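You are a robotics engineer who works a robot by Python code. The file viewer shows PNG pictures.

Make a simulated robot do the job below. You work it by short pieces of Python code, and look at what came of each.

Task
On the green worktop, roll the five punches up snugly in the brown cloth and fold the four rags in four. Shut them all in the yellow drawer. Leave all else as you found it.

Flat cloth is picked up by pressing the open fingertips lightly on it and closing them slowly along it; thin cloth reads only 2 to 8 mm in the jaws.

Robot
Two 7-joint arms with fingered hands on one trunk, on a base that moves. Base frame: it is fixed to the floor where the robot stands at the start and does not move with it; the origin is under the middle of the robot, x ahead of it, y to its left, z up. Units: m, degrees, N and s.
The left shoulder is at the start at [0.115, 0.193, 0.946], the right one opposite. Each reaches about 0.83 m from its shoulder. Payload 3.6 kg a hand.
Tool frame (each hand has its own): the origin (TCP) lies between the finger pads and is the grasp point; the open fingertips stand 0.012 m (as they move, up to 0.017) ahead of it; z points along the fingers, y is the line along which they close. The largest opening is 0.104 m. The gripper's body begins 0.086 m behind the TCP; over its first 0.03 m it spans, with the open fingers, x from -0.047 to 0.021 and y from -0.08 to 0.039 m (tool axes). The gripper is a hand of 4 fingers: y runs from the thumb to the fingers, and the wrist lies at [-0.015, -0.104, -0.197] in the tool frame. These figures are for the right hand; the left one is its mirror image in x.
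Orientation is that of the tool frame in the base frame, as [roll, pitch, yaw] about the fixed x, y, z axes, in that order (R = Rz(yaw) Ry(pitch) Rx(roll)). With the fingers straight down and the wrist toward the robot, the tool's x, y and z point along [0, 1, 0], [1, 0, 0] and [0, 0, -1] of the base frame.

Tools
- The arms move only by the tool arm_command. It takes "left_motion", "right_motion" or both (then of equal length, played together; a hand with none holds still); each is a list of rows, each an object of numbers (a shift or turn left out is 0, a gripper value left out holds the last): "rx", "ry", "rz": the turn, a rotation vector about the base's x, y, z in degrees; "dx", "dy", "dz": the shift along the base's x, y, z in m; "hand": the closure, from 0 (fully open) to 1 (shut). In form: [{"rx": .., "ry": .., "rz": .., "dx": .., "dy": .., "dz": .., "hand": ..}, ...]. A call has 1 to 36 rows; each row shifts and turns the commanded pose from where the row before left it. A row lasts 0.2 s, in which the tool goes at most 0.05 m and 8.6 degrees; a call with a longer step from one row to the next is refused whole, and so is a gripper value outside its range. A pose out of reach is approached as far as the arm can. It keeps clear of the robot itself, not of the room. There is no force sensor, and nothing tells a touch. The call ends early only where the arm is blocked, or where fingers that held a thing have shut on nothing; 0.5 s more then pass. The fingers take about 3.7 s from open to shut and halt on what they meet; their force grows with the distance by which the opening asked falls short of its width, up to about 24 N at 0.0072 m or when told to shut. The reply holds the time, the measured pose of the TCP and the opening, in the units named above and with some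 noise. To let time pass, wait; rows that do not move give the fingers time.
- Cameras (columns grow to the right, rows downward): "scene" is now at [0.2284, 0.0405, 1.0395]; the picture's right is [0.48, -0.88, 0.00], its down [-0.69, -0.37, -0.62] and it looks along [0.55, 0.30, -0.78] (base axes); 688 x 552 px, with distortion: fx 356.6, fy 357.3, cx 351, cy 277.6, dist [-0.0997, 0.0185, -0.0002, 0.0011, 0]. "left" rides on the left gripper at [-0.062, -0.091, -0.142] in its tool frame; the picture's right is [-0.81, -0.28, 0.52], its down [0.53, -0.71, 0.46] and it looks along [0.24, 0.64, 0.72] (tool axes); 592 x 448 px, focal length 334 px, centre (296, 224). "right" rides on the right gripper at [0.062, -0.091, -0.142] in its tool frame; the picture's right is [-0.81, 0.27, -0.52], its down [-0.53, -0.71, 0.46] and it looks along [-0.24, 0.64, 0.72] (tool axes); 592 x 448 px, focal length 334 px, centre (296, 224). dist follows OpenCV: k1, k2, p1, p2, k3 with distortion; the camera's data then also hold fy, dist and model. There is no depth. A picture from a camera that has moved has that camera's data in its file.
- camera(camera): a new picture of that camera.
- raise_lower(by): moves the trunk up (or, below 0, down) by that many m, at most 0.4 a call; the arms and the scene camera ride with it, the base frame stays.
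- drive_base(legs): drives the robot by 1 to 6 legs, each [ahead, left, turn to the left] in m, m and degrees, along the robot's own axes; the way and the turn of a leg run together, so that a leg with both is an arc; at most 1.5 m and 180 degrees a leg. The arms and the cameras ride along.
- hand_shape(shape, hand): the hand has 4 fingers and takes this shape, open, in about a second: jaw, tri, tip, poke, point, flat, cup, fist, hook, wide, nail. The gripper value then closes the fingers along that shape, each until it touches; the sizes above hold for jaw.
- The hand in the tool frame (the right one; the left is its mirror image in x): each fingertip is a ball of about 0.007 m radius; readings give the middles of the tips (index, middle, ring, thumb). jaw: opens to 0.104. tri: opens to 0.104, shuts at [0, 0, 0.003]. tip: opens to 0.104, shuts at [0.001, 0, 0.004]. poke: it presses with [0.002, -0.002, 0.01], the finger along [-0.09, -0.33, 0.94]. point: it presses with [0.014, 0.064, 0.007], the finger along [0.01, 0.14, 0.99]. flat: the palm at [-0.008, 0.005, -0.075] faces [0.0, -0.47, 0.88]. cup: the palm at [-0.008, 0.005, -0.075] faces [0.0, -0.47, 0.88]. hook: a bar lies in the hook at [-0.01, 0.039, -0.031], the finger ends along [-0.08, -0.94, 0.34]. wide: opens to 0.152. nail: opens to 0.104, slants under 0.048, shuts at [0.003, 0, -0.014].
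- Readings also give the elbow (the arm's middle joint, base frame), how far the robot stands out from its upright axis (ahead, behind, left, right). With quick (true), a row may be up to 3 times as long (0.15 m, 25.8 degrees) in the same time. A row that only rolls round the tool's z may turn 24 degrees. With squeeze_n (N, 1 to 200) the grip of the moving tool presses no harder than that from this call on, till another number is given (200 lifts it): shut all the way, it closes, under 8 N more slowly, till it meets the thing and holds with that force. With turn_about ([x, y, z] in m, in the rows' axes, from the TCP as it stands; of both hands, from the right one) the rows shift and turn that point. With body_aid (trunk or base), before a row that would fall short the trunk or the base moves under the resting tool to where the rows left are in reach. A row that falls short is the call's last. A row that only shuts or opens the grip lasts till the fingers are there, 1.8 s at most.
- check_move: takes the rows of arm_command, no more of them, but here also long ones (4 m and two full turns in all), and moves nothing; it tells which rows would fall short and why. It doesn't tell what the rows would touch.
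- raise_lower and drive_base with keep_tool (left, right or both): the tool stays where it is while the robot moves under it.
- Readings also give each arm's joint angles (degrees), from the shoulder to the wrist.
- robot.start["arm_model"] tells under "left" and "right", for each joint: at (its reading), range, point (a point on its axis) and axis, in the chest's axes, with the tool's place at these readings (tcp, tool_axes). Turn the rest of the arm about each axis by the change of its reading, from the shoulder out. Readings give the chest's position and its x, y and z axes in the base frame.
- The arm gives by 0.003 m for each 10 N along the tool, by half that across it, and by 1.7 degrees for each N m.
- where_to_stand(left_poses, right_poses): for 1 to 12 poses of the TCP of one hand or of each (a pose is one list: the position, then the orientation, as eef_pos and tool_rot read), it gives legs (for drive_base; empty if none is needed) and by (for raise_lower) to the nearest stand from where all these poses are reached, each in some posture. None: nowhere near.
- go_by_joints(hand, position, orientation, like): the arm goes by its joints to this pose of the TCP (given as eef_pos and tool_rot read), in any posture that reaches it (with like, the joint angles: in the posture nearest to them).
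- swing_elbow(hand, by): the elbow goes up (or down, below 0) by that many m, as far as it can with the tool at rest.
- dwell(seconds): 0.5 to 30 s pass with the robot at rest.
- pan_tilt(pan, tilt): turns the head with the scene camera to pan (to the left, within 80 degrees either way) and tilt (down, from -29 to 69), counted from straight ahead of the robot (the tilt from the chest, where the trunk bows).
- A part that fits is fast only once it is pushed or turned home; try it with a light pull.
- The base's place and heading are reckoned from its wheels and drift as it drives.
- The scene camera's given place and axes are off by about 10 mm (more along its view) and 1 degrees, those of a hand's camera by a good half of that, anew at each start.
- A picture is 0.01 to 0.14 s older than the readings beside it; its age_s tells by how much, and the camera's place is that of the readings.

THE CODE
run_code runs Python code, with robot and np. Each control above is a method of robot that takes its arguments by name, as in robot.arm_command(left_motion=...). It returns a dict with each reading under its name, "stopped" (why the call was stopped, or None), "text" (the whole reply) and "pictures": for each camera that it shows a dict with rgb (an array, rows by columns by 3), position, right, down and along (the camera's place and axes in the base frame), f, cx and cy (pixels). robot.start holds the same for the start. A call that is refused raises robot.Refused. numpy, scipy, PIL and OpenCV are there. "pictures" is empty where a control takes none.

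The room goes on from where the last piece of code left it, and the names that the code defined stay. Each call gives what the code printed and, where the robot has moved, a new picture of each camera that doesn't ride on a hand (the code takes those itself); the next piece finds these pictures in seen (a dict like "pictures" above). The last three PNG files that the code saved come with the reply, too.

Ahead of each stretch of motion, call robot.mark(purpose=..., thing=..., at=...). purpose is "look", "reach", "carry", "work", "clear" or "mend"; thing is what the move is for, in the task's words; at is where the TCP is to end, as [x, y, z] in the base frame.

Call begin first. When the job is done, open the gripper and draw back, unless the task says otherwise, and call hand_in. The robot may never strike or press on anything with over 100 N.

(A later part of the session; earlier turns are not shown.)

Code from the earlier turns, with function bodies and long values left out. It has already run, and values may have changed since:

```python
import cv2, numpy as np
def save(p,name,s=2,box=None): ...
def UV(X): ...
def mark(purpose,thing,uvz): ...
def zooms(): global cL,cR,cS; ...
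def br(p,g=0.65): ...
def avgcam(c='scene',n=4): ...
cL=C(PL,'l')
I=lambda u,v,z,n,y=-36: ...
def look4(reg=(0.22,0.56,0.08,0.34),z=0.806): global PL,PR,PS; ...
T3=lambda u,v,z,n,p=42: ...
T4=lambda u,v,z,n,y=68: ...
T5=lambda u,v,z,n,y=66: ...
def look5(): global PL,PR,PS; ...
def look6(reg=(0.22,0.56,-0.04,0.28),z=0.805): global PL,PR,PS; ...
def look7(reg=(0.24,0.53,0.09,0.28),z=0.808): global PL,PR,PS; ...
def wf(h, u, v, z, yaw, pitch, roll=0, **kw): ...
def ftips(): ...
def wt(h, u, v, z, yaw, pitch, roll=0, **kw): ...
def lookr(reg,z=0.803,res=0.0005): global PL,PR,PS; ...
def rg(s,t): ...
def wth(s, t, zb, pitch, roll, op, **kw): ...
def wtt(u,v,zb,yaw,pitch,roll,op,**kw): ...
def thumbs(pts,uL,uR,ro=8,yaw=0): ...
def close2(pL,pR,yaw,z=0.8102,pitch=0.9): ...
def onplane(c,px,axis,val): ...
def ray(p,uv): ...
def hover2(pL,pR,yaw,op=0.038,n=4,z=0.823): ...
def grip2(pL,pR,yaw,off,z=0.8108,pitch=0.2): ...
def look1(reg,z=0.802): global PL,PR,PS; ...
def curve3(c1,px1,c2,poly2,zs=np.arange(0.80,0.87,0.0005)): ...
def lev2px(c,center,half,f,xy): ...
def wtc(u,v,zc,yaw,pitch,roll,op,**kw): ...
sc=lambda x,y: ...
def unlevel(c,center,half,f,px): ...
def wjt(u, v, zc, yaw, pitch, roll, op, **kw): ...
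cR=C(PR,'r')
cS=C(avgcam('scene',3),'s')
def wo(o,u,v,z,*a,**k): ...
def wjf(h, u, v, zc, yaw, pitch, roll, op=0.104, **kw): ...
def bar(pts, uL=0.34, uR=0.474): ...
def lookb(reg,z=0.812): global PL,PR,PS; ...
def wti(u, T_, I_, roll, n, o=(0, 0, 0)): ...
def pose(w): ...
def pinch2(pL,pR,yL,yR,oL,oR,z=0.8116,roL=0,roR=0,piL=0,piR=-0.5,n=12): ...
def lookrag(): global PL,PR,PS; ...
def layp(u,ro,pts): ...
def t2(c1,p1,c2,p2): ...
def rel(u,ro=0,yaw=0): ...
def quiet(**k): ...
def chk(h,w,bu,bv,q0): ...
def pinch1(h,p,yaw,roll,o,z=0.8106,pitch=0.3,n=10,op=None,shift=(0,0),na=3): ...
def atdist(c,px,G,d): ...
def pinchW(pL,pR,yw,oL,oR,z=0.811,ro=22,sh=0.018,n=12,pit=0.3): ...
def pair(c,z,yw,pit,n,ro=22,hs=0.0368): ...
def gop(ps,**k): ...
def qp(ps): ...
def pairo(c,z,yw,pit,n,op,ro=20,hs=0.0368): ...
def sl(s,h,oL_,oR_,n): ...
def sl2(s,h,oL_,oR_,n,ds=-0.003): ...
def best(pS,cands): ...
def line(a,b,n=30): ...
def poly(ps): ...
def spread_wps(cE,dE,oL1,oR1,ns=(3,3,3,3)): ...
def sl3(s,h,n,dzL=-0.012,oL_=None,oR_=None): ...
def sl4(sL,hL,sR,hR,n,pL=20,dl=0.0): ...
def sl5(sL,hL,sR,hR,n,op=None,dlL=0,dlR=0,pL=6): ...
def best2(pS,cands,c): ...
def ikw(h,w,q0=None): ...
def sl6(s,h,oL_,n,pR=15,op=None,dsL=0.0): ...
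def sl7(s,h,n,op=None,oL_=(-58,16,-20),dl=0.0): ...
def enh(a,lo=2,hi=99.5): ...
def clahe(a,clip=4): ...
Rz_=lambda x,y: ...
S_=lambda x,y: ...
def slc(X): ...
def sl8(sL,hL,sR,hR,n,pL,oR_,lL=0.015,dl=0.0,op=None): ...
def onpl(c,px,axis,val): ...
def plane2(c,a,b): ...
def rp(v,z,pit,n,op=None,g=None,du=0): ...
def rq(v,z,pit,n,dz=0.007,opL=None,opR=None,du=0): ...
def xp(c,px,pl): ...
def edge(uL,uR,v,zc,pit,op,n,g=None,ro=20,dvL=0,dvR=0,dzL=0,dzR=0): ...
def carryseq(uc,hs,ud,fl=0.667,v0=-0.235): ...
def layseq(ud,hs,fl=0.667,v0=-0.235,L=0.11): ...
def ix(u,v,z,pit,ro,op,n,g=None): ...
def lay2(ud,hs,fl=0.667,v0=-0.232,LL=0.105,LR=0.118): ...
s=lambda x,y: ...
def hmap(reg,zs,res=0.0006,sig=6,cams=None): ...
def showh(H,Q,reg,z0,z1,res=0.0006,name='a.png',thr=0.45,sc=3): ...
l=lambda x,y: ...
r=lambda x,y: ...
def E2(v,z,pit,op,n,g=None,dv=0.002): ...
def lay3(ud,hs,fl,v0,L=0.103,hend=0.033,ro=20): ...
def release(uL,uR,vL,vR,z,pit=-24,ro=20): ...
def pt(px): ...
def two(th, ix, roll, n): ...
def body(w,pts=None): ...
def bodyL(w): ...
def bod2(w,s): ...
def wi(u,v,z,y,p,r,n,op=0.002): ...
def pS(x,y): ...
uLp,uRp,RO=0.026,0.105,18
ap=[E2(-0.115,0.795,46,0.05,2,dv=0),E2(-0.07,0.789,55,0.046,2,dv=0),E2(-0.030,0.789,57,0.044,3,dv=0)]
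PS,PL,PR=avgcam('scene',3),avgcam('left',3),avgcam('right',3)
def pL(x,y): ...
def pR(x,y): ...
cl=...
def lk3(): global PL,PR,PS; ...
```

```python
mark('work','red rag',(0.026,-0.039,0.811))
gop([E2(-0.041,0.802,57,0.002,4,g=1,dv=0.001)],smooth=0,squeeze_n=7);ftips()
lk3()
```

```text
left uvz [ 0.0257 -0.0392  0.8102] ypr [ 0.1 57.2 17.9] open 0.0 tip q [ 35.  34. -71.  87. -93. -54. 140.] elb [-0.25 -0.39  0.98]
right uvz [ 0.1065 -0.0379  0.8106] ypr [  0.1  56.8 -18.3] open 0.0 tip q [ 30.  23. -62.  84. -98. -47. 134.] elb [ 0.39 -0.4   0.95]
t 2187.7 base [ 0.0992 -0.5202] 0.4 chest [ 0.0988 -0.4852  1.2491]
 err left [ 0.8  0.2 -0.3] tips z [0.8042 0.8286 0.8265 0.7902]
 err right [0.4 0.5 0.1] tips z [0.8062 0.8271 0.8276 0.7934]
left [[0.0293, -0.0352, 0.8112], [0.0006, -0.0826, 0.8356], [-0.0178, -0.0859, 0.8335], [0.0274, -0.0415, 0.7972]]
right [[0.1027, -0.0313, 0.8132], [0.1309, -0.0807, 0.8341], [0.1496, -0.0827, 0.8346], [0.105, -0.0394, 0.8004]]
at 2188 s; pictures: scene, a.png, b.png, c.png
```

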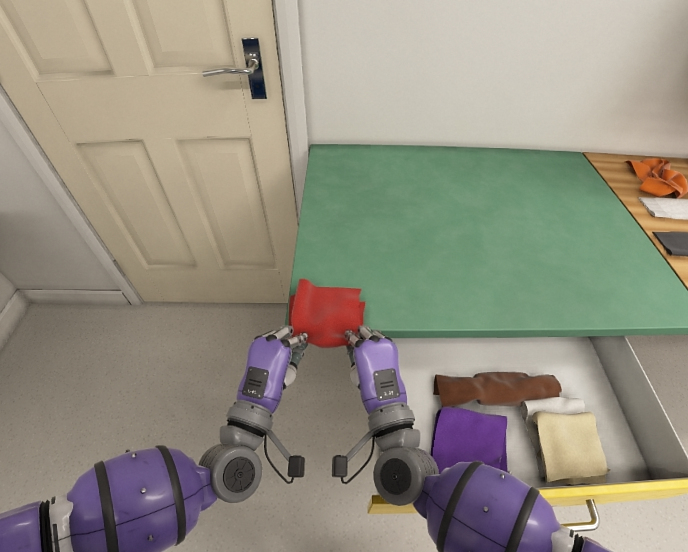

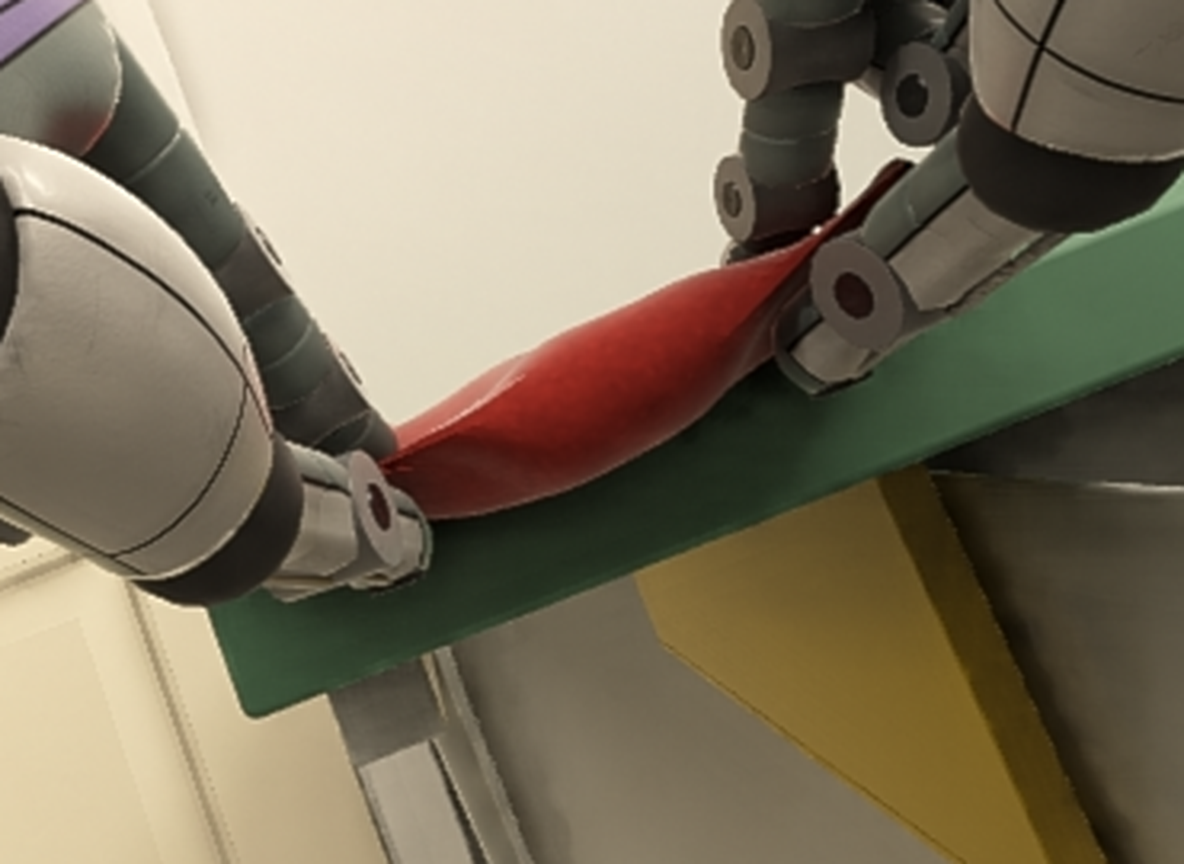

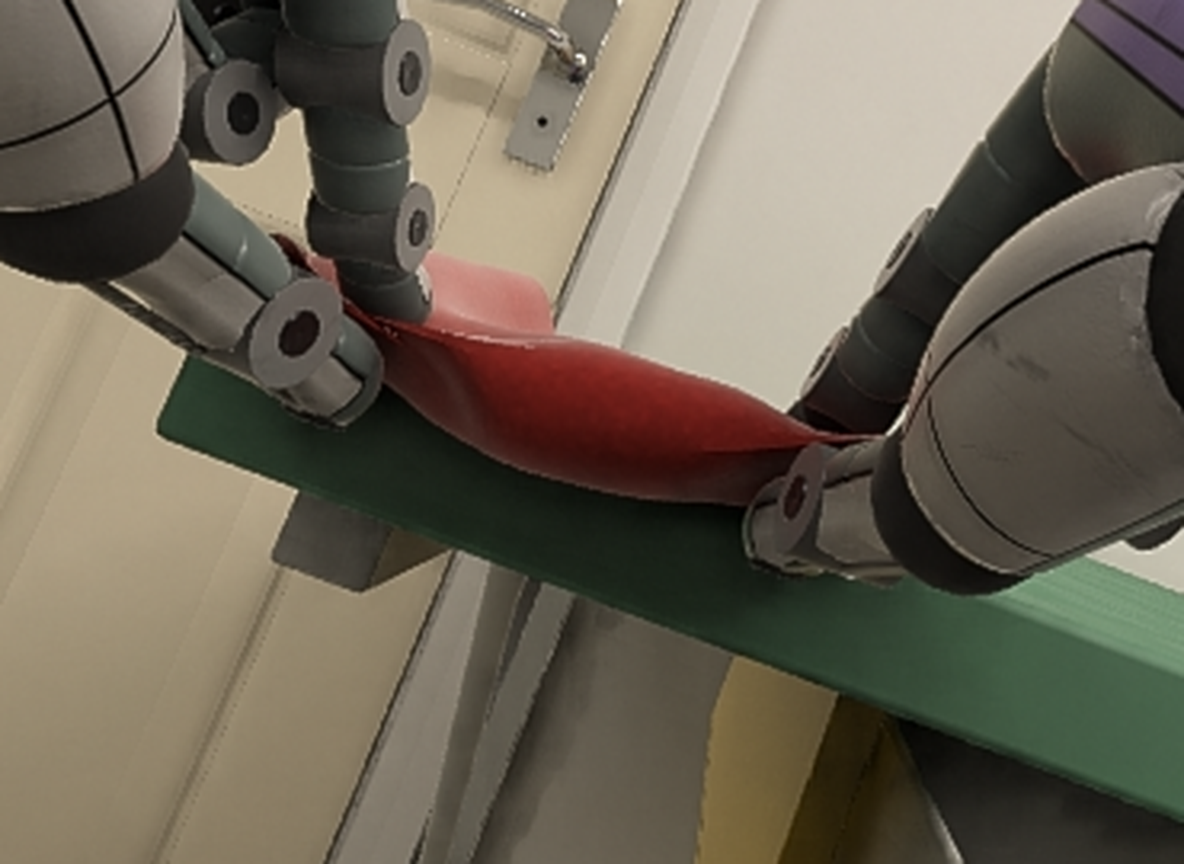

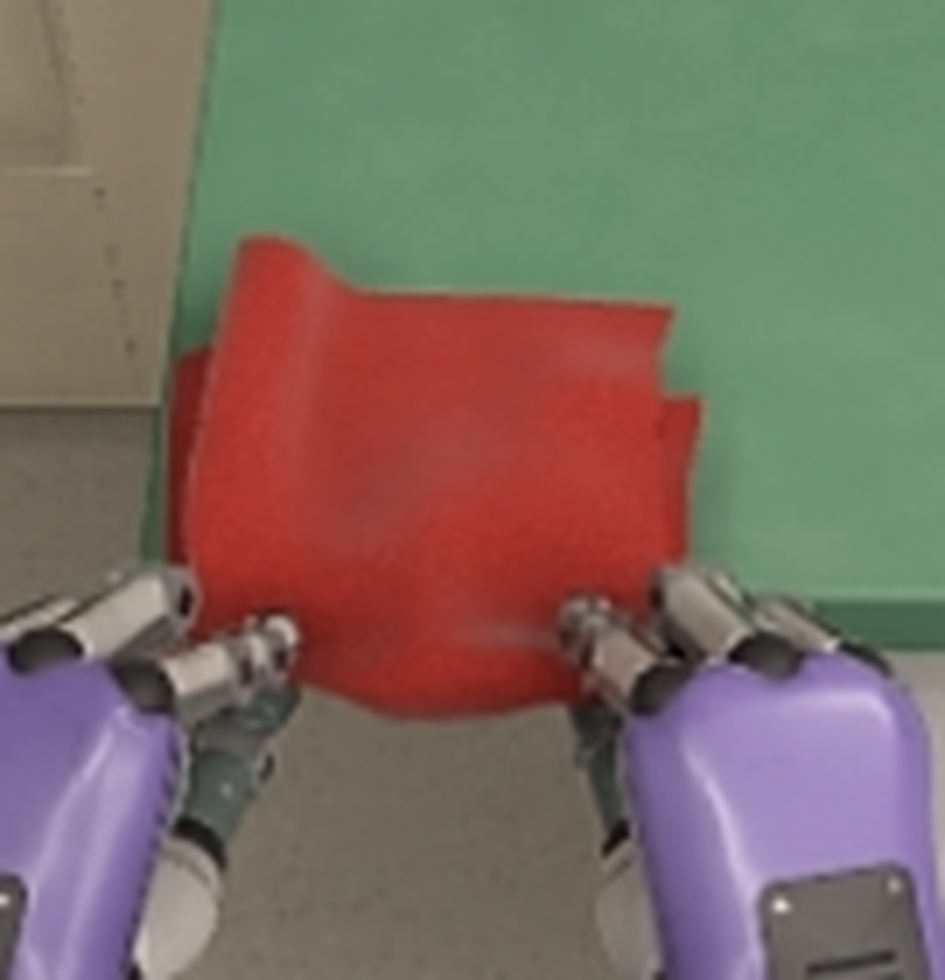

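```python
mark('reach','red rag',(0.026,-0.025,0.81))
gop([E2(-0.042,0.797,57,0.016,3,dv=0.001),E2(-0.043,0.778,57,0.056,7,dv=0.001)],smooth=0,squeeze_n=7);ftips()
lk3()
```

```text
left uvz [ 0.0259 -0.0261  0.809 ] ypr [ 0.1 57.2 17.9] open 0.0539 tip q [ 37.  33. -71.  85. -93. -53. 142.] elb [-0.24 -0.38  0.98]
right uvz [ 0.1062 -0.0244  0.81  ] ypr [  0.1  56.8 -18.3] open 0.0539 tip q [ 32.  22. -61.  82. -98. -46. 135.] elb [ 0.39 -0.4   0.95]
t 2191.2 base [ 0.0992 -0.5202] 0.4 chest [ 0.0989 -0.4851  1.2491]
 err left [ 1.   0.6 -0.2] tips z [0.8292 0.8224 0.8207 0.7713]
 err right [0.1 1.3 0.8] tips z [0.8294 0.8237 0.8218 0.7712]
left [[0.0267, -0.0041, 0.8362], [0.0042, -0.0628, 0.8294], [-0.0152, -0.0672, 0.8277], [0.0278, -0.0429, 0.7783]]
right [[0.1051, -0.0024, 0.8364], [0.1292, -0.0609, 0.8307], [0.1473, -0.0667, 0.8288], [0.1048, -0.0422, 0.7782]]
at 2191 s; pictures: scene, a.png, b.png, c.png
```

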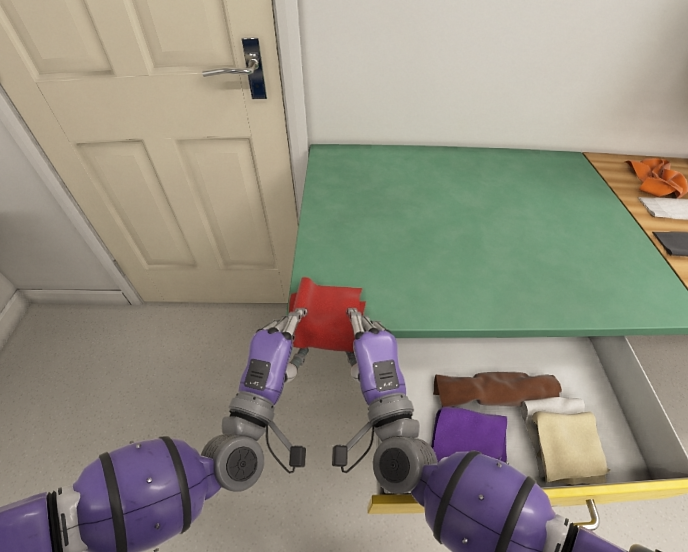

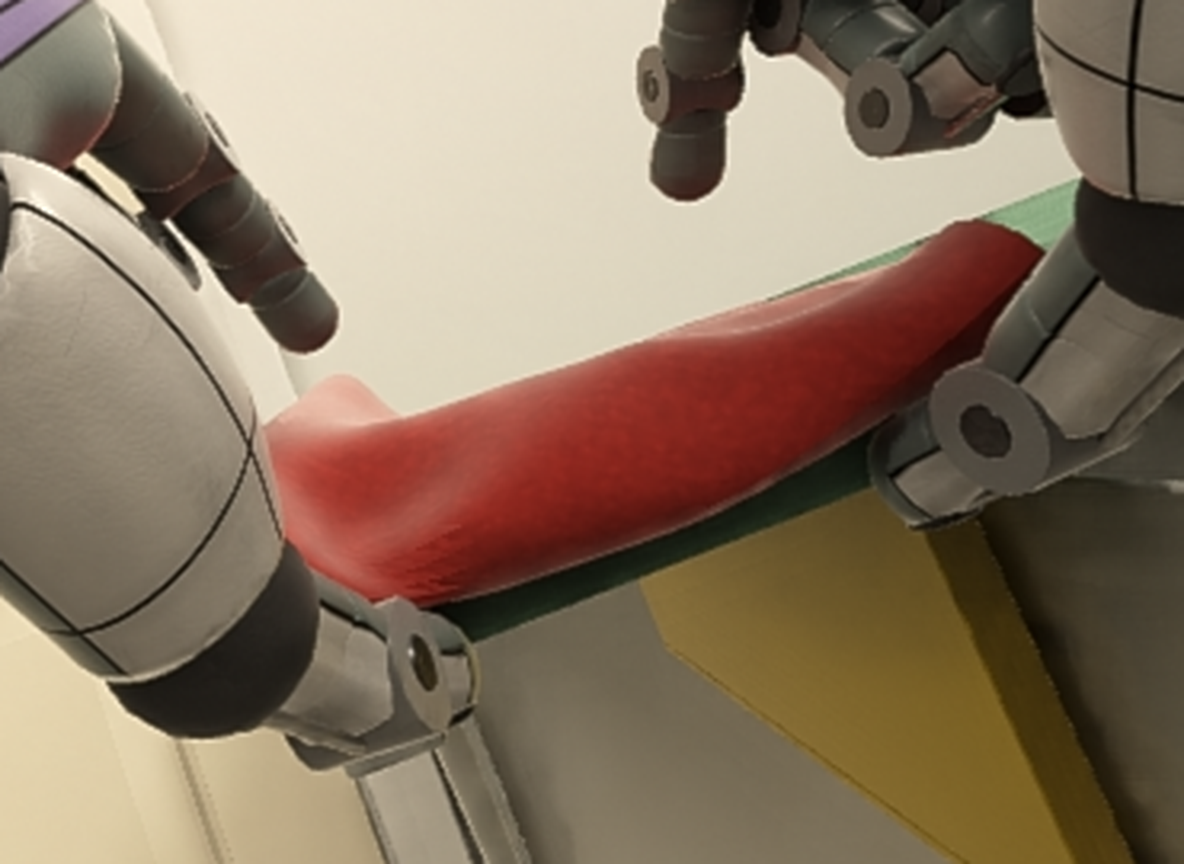

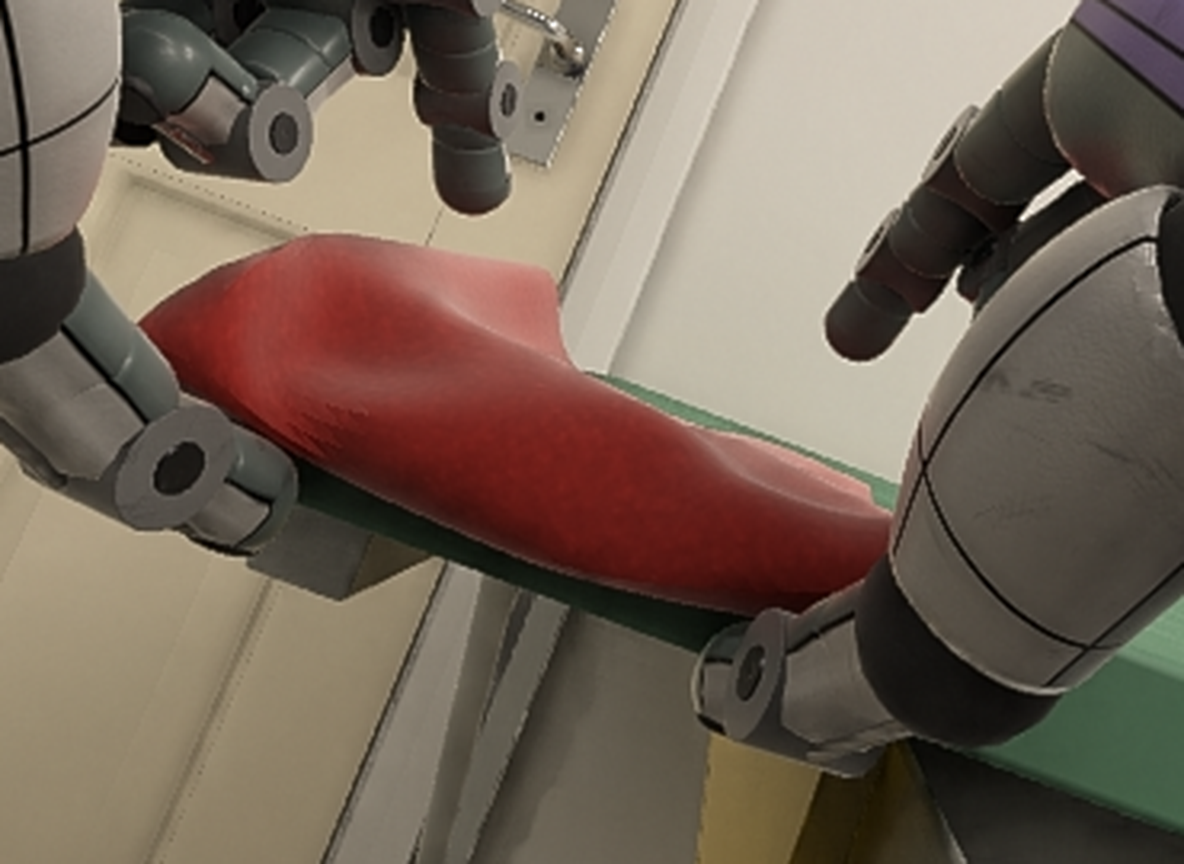

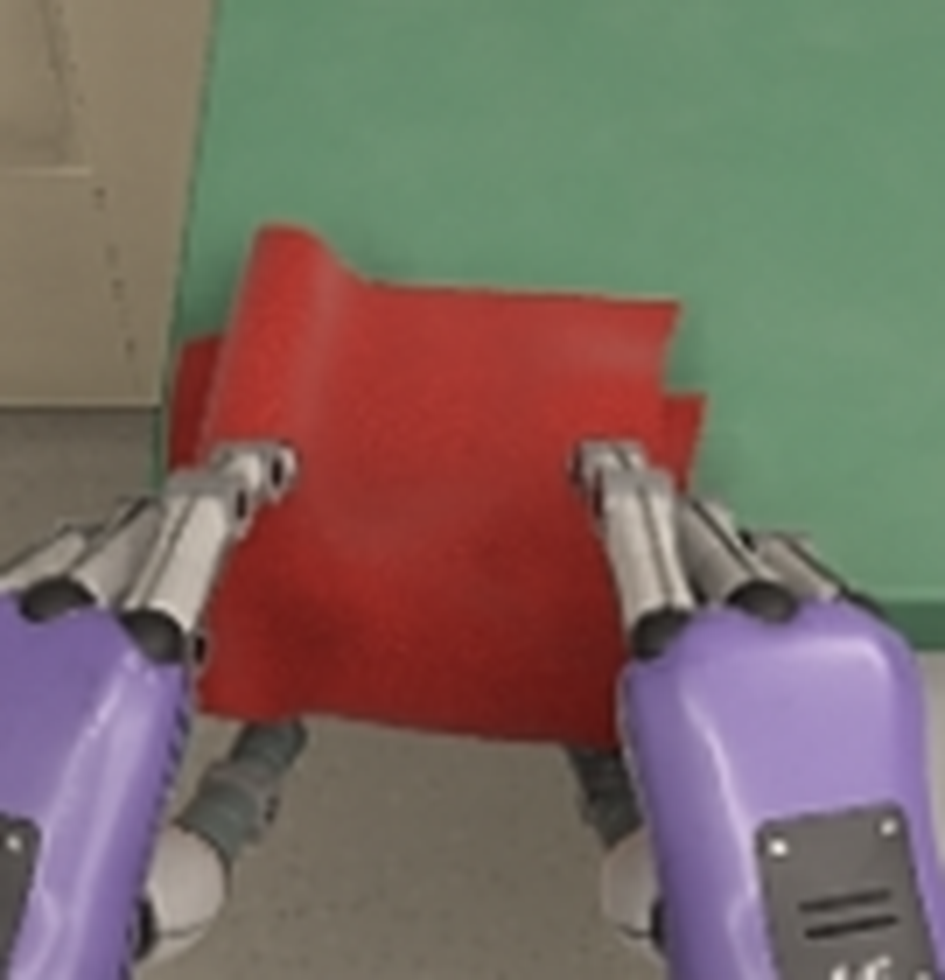

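```python
ps=[E2(-0.040,0.774,57,0.062,2,dv=0.001),E2(-0.0215,0.775,57,0.062,3,dv=0.001),E2(-0.0215,0.798,57,0.034,6,dv=0.001),E2(-0.0215,0.804,57,0.012,4,dv=0.001),E2(-0.0215,0.805,57,0.002,3,g=1,dv=0.001)]
print(qp(ps))
gop(ps,smooth=0,squeeze_n=7);ftips()
lk3()
```

```text
(True, 'rows 18 in reach\n')
left uvz [ 0.0254 -0.0195  0.8133] ypr [ 0.1 57.2 17.9] open 0.0209 tip q [ 37.  33. -70.  85. -92. -52. 141.] elb [-0.24 -0.38  0.98]
right uvz [ 0.1066 -0.0185  0.8135] ypr [  0.1  56.8 -18.3] open 0.0078 tip q [ 32.  22. -61.  82. -98. -46. 135.] elb [ 0.38 -0.39  0.95]
t 2195.4 base [ 0.0992 -0.5202] 0.4 chest [ 0.0988 -0.4852  1.2491]
 err left [ 0.4  0.4 -0.2] tips z [0.8164 0.8303 0.8289 0.7946]
 err right [ 0.5  0.4 -0. ] tips z [0.8135 0.8258 0.8255 0.7948]
left [[0.0274, -0.0106, 0.8234], [0.0007, -0.0622, 0.8373], [-0.0175, -0.066, 0.8359], [0.0267, -0.0253, 0.8016]]
right [[0.1044, -0.0102, 0.8205], [0.1305, -0.0556, 0.8328], [0.1469, -0.0593, 0.8325], [0.1062, -0.0219, 0.8018]]
at 2196 s; pictures: scene, a.png, b.png, c.png
```

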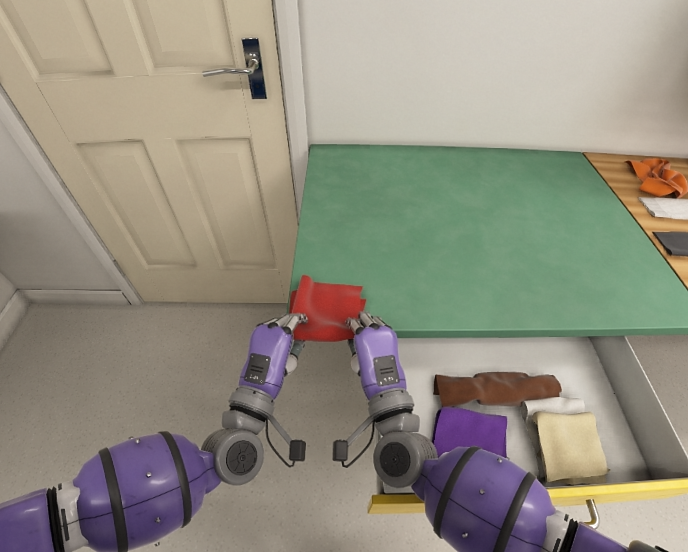

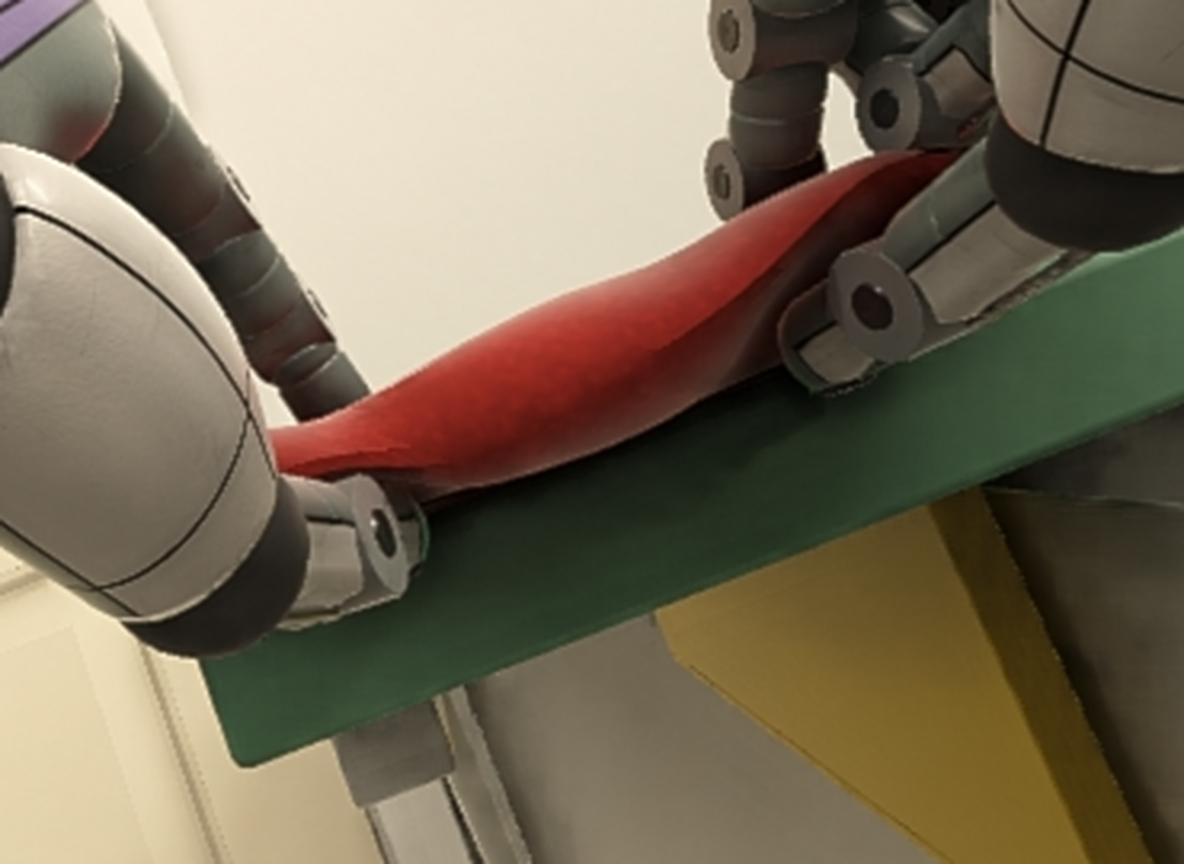

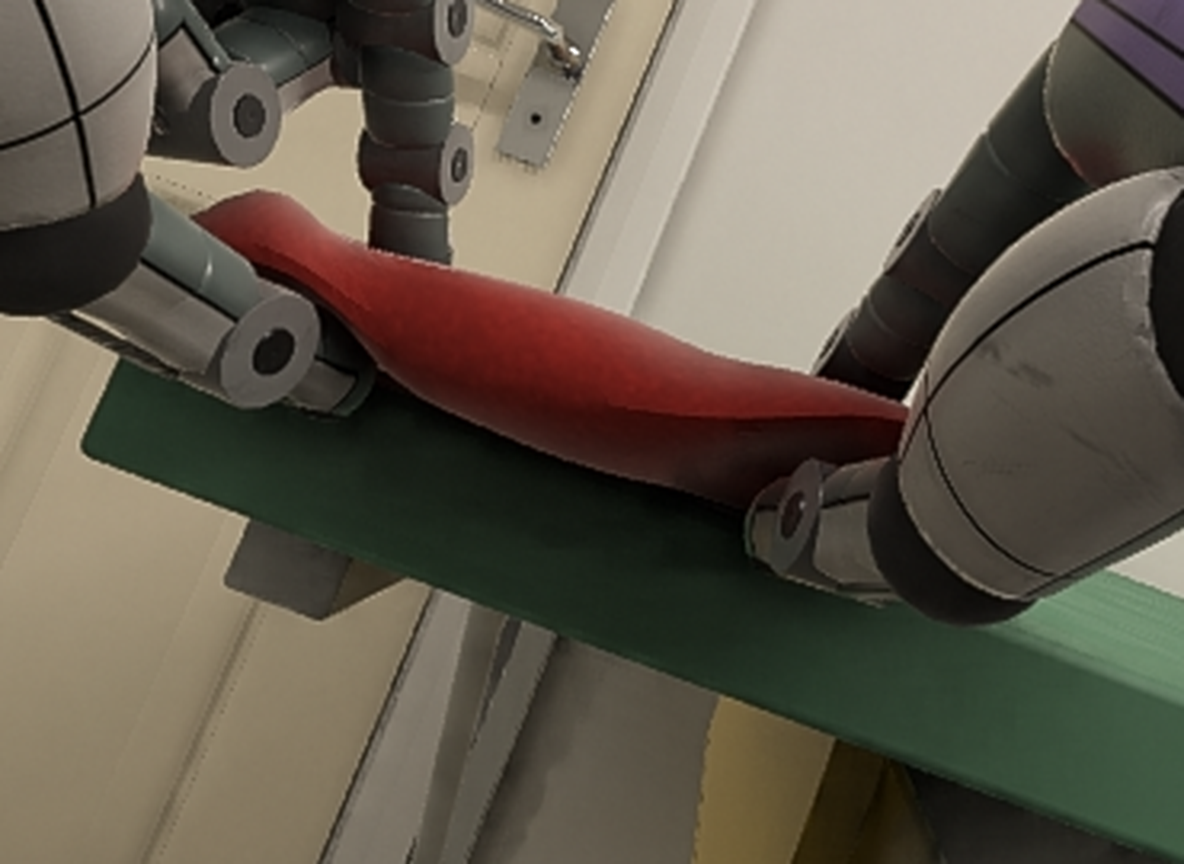

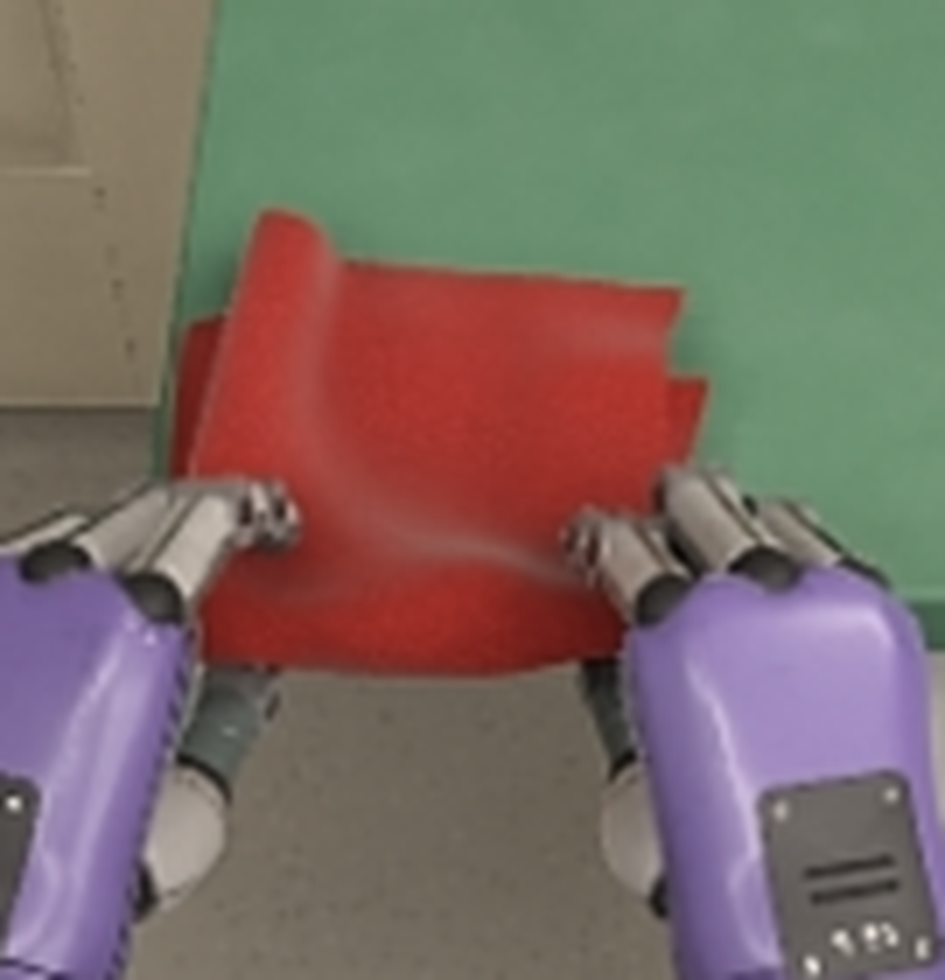

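```python
gop([E2(-0.0215,0.805,57,0.002,4,g=1,dv=0.001)],smooth=0,squeeze_n=7);ftips()
lk3()
```

```text
left uvz [ 0.0255 -0.0197  0.8133] ypr [ 0.2 57.2 18.1] open 0.0122 tip q [ 37.  33. -70.  85. -92. -52. 141.] elb [-0.24 -0.38  0.98]
right uvz [ 0.1068 -0.0185  0.8137] ypr [ -0.   56.8 -18.3] open 0.0 tip q [ 32.  22. -61.  82. -98. -46. 135.] elb [ 0.38 -0.39  0.95]
t 2196.9 base [ 0.0992 -0.5202] 0.4 chest [ 0.0988 -0.4852  1.2491]
 err left [ 0.6  0.3 -0.2] tips z [0.8131 0.8322 0.8305 0.7982]
 err right [0.7 0.5 0.2] tips z [0.8081 0.8317 0.8285 0.7968]
left [[0.0286, -0.013, 0.8201], [0.0001, -0.0654, 0.8392], [-0.0184, -0.0666, 0.8375], [0.0269, -0.0238, 0.8052]]
right [[0.1033, -0.0122, 0.8151], [0.1328, -0.0608, 0.8387], [0.1489, -0.0646, 0.8355], [0.1058, -0.0208, 0.8038]]
at 2197 s; pictures: scene, a.png, b.png, c.png
```

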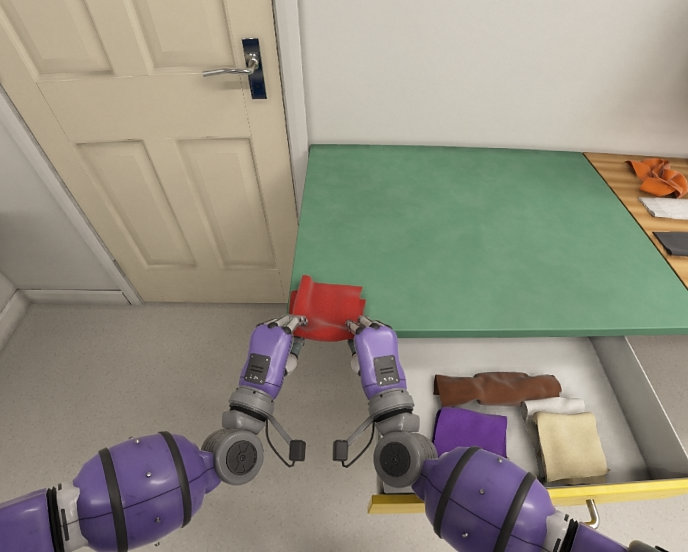

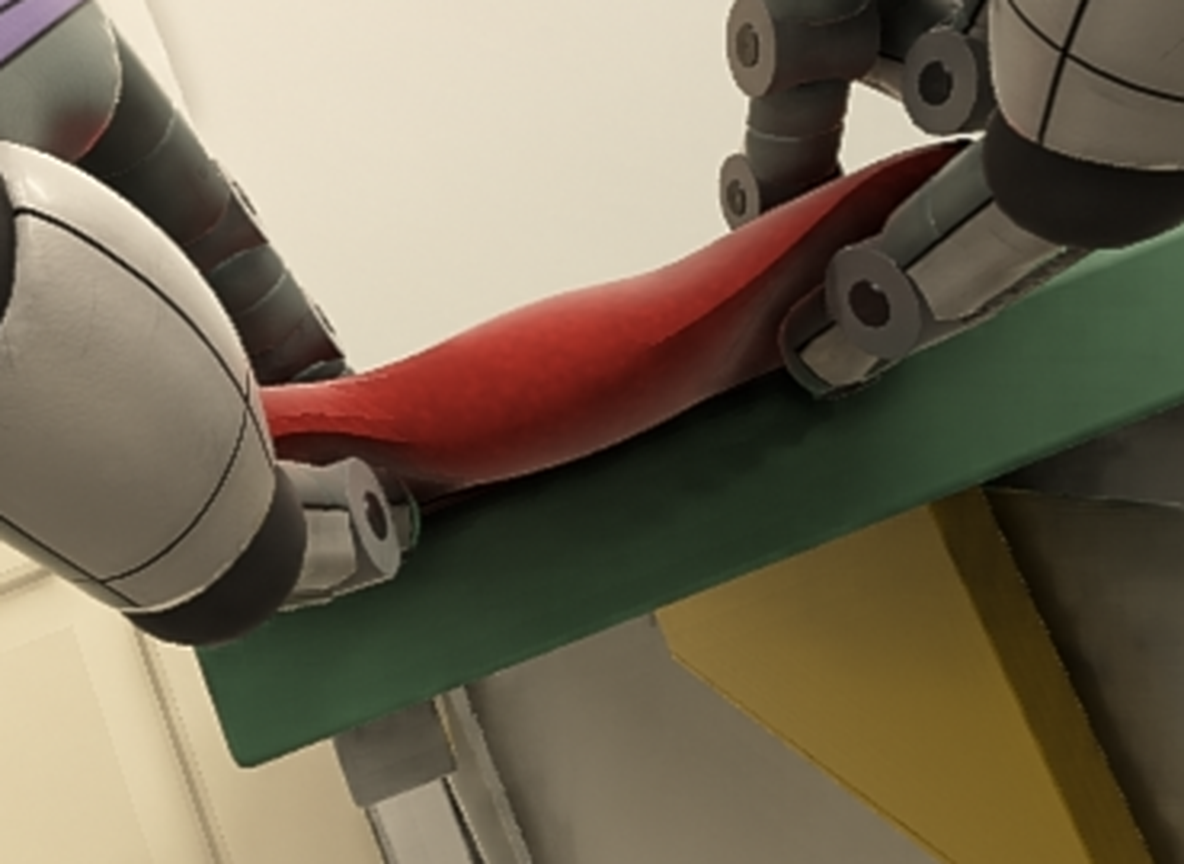

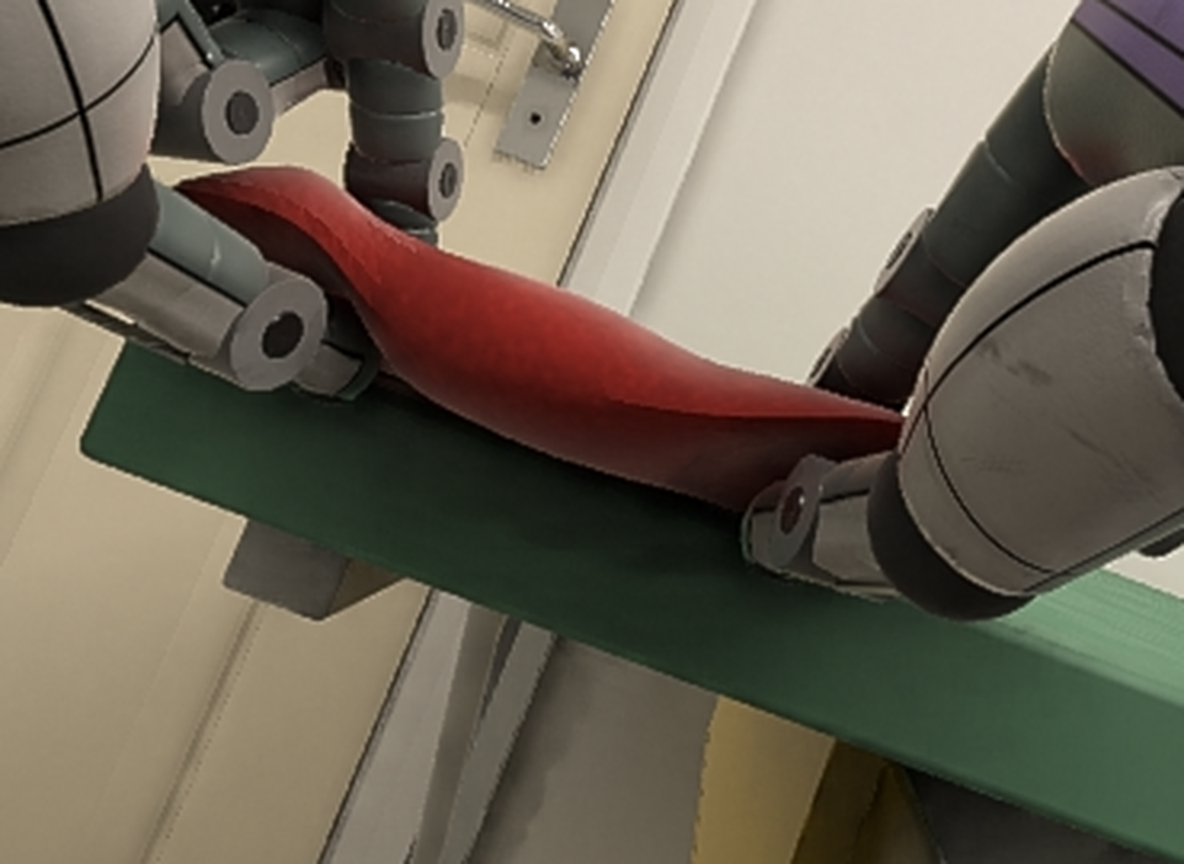

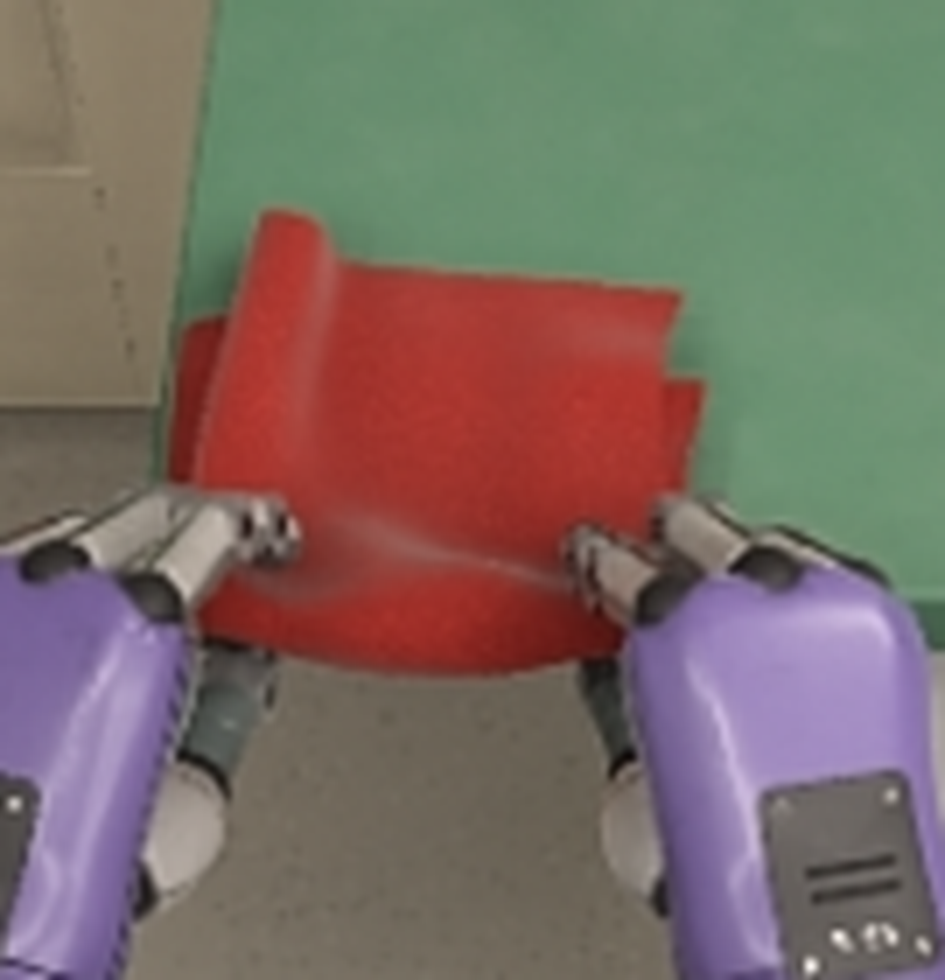

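```python
uc,hs=0.0657,0.0405
ps=[pair((uc,v),z,0,p,2,RO,hs) for v,z,p in [(-0.017,0.828,55),(-0.009,0.86,47),(-0.002,0.895,37),(-0.006,0.926,28),(-0.045,0.932,22)]]
print(qp(ps))
mark('carry','red rag',(0.28,-0.15,0.70))
gop(ps,squeeze_n=7);ftips()
PS,PL,PR=avgcam('scene',3),avgcam('left',3),avgcam('right',3);zooms()
save(br(PL,0.8),'a.png',2);save(br(PR,0.8),'b.png',2);save(PS,'c.png',5,(230,190,430,385))
```

```text
(True, 'rows 10 in reach\n')
left uvz [ 0.0265 -0.0447  0.9318] ypr [-0.1 22.  18.1] open 0.0041 tip q [ 56.  49. -68. 128.  -4. -60.  87.] elb [-0.31 -0.33  1.07]
right uvz [ 0.107  -0.0439  0.9328] ypr [  0.2  22.2 -17.8] open 0.0 tip q [ 45.  32. -56. 125.  -8. -68.  72.] elb [ 0.43 -0.34  1.  ]
t 2200.2 base [ 0.0992 -0.5202] 0.4 chest [ 0.0989 -0.485   1.2489]
 err left [ 1.3  0.3 -0.2] tips z [0.9243 0.9719 0.9745 0.9205]
 err right [0.8 1.1 0.8] tips z [0.9241 0.9735 0.9743 0.9195]
left [[0.029, -0.0365, 0.9313], [0.0, -0.0657, 0.9789], [-0.018, -0.0684, 0.9815], [0.0274, -0.0514, 0.9275]]
right [[0.1041, -0.0369, 0.9311], [0.1327, -0.0655, 0.9805], [0.1516, -0.0675, 0.9813], [0.1054, -0.0507, 0.9265]]
at 2201 s; pictures: scene, a.png, b.png, c.png
```

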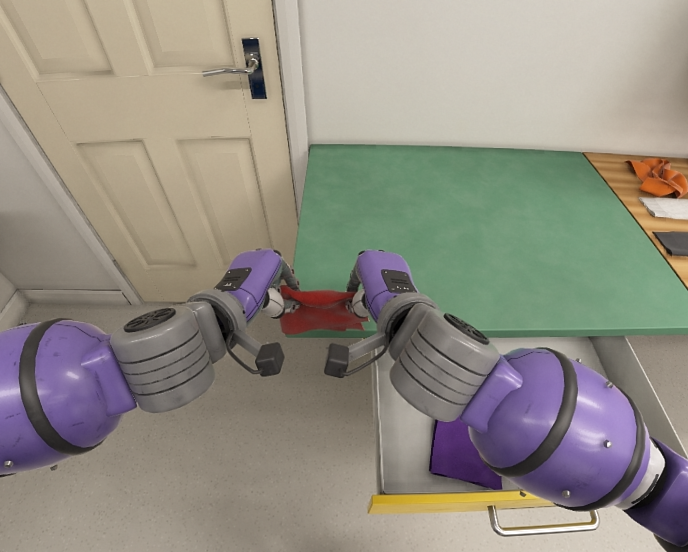

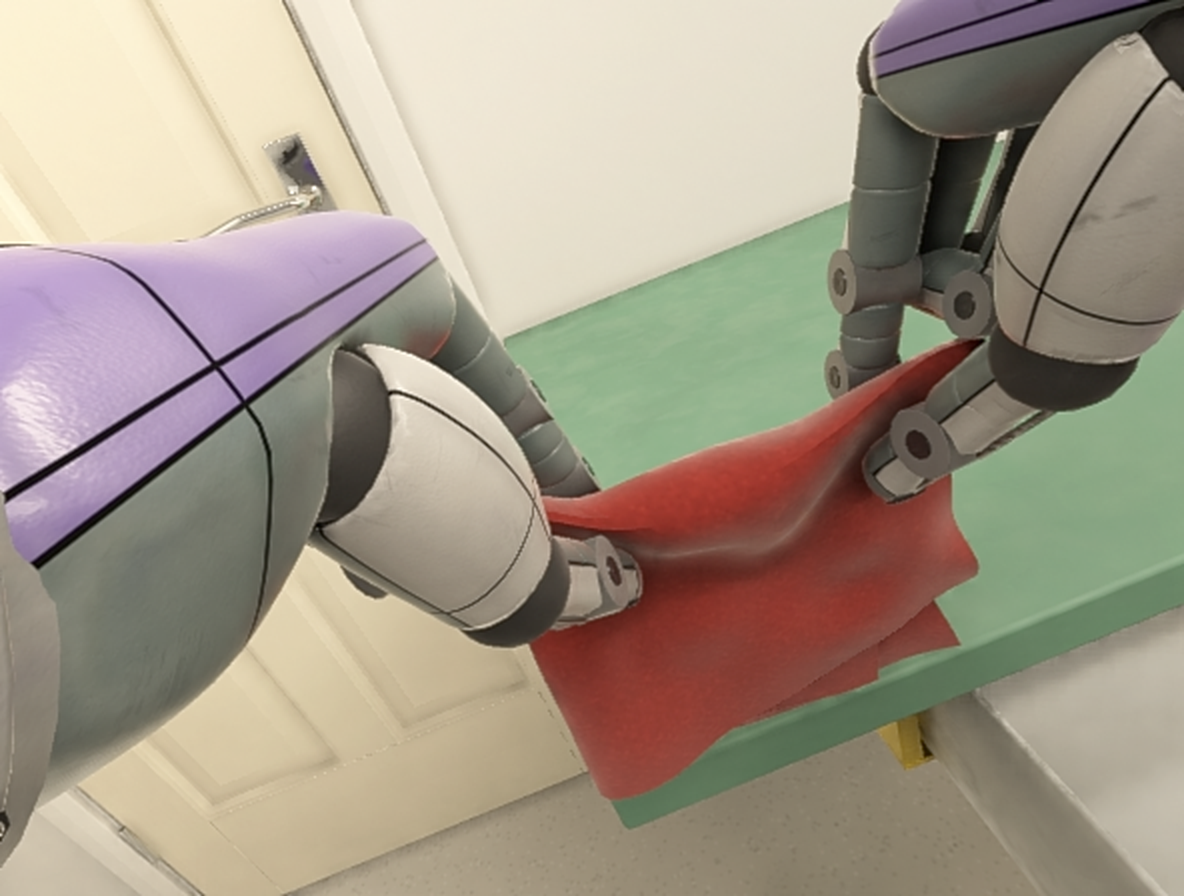

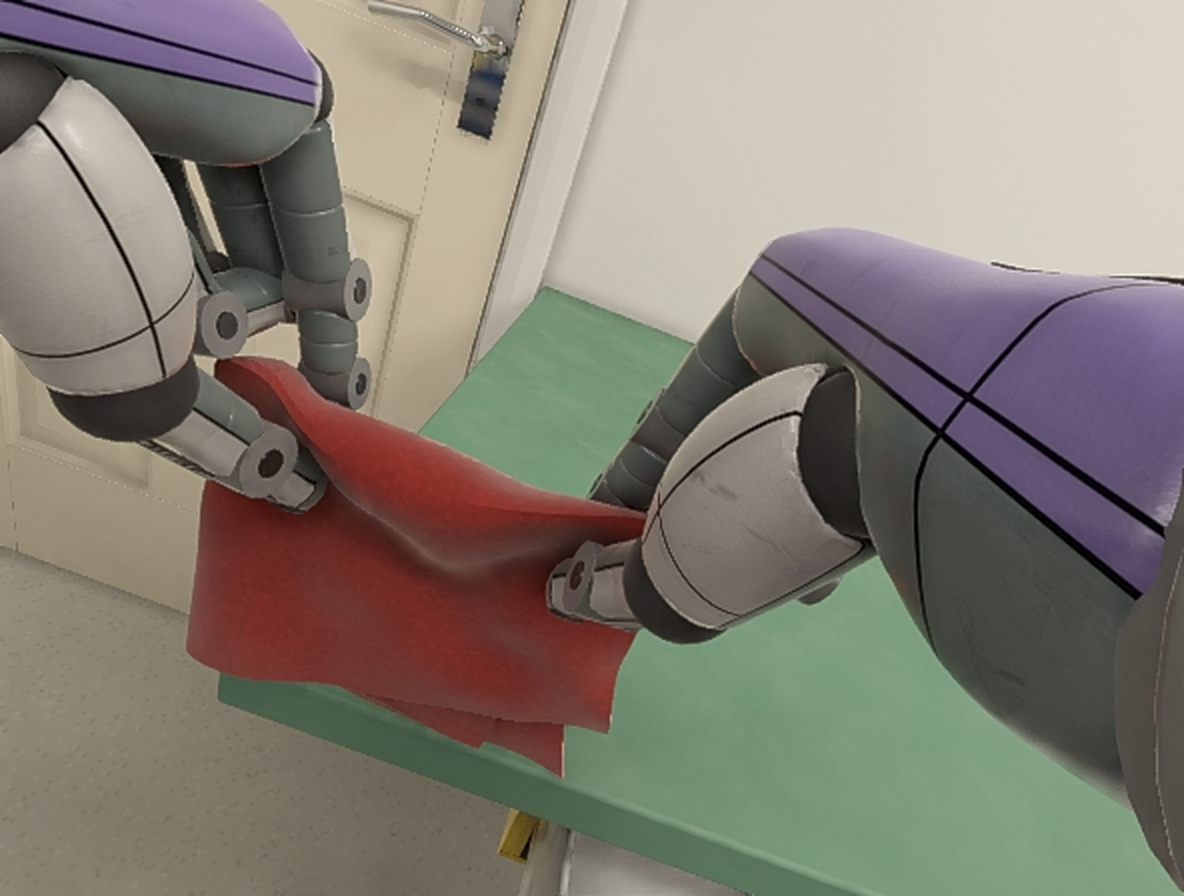

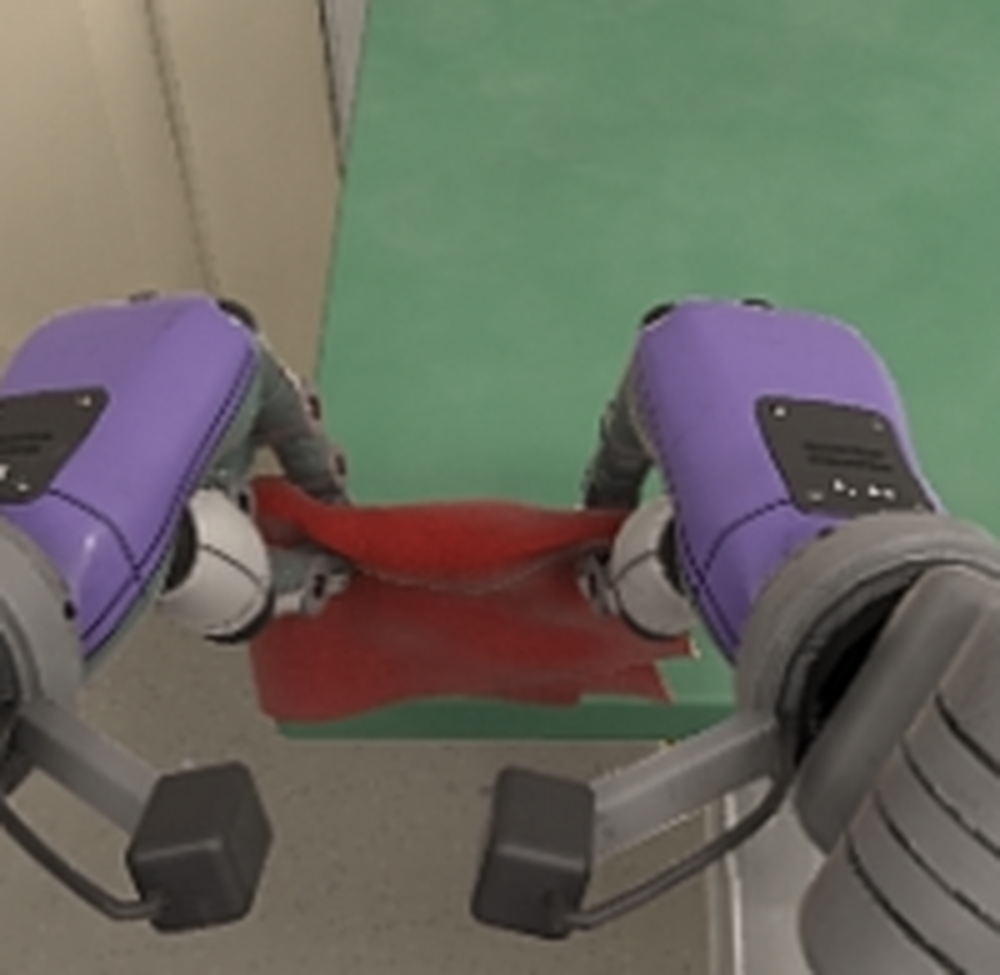

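```python
for n_,a,b in [('A',(977,571),(610,732)),('B',(878,679),(480,747)),('C',(960,644),(563,777)),('crease',(612,797),(200,662))]:
    print(n_,t2(cL,np.array(a)/2,cR,np.array(b)/2))
save(br(PL,0.7),'a.png',5,(270,250,510,420));save(br(PR,0.7),'b.png',5,(85,260,330,400))
```

```text
A (array([ 0.137, -0.033,  0.86 ]), 0.0002)
B (array([ 0.099, -0.031,  0.826]), 0.0006)
C (array([ 0.131, -0.03 ,  0.825]), 0.0002)
crease (array([-0.003, -0.037,  0.825]), 0.0017)
at 2201 s; pictures: a.png, b.png
```

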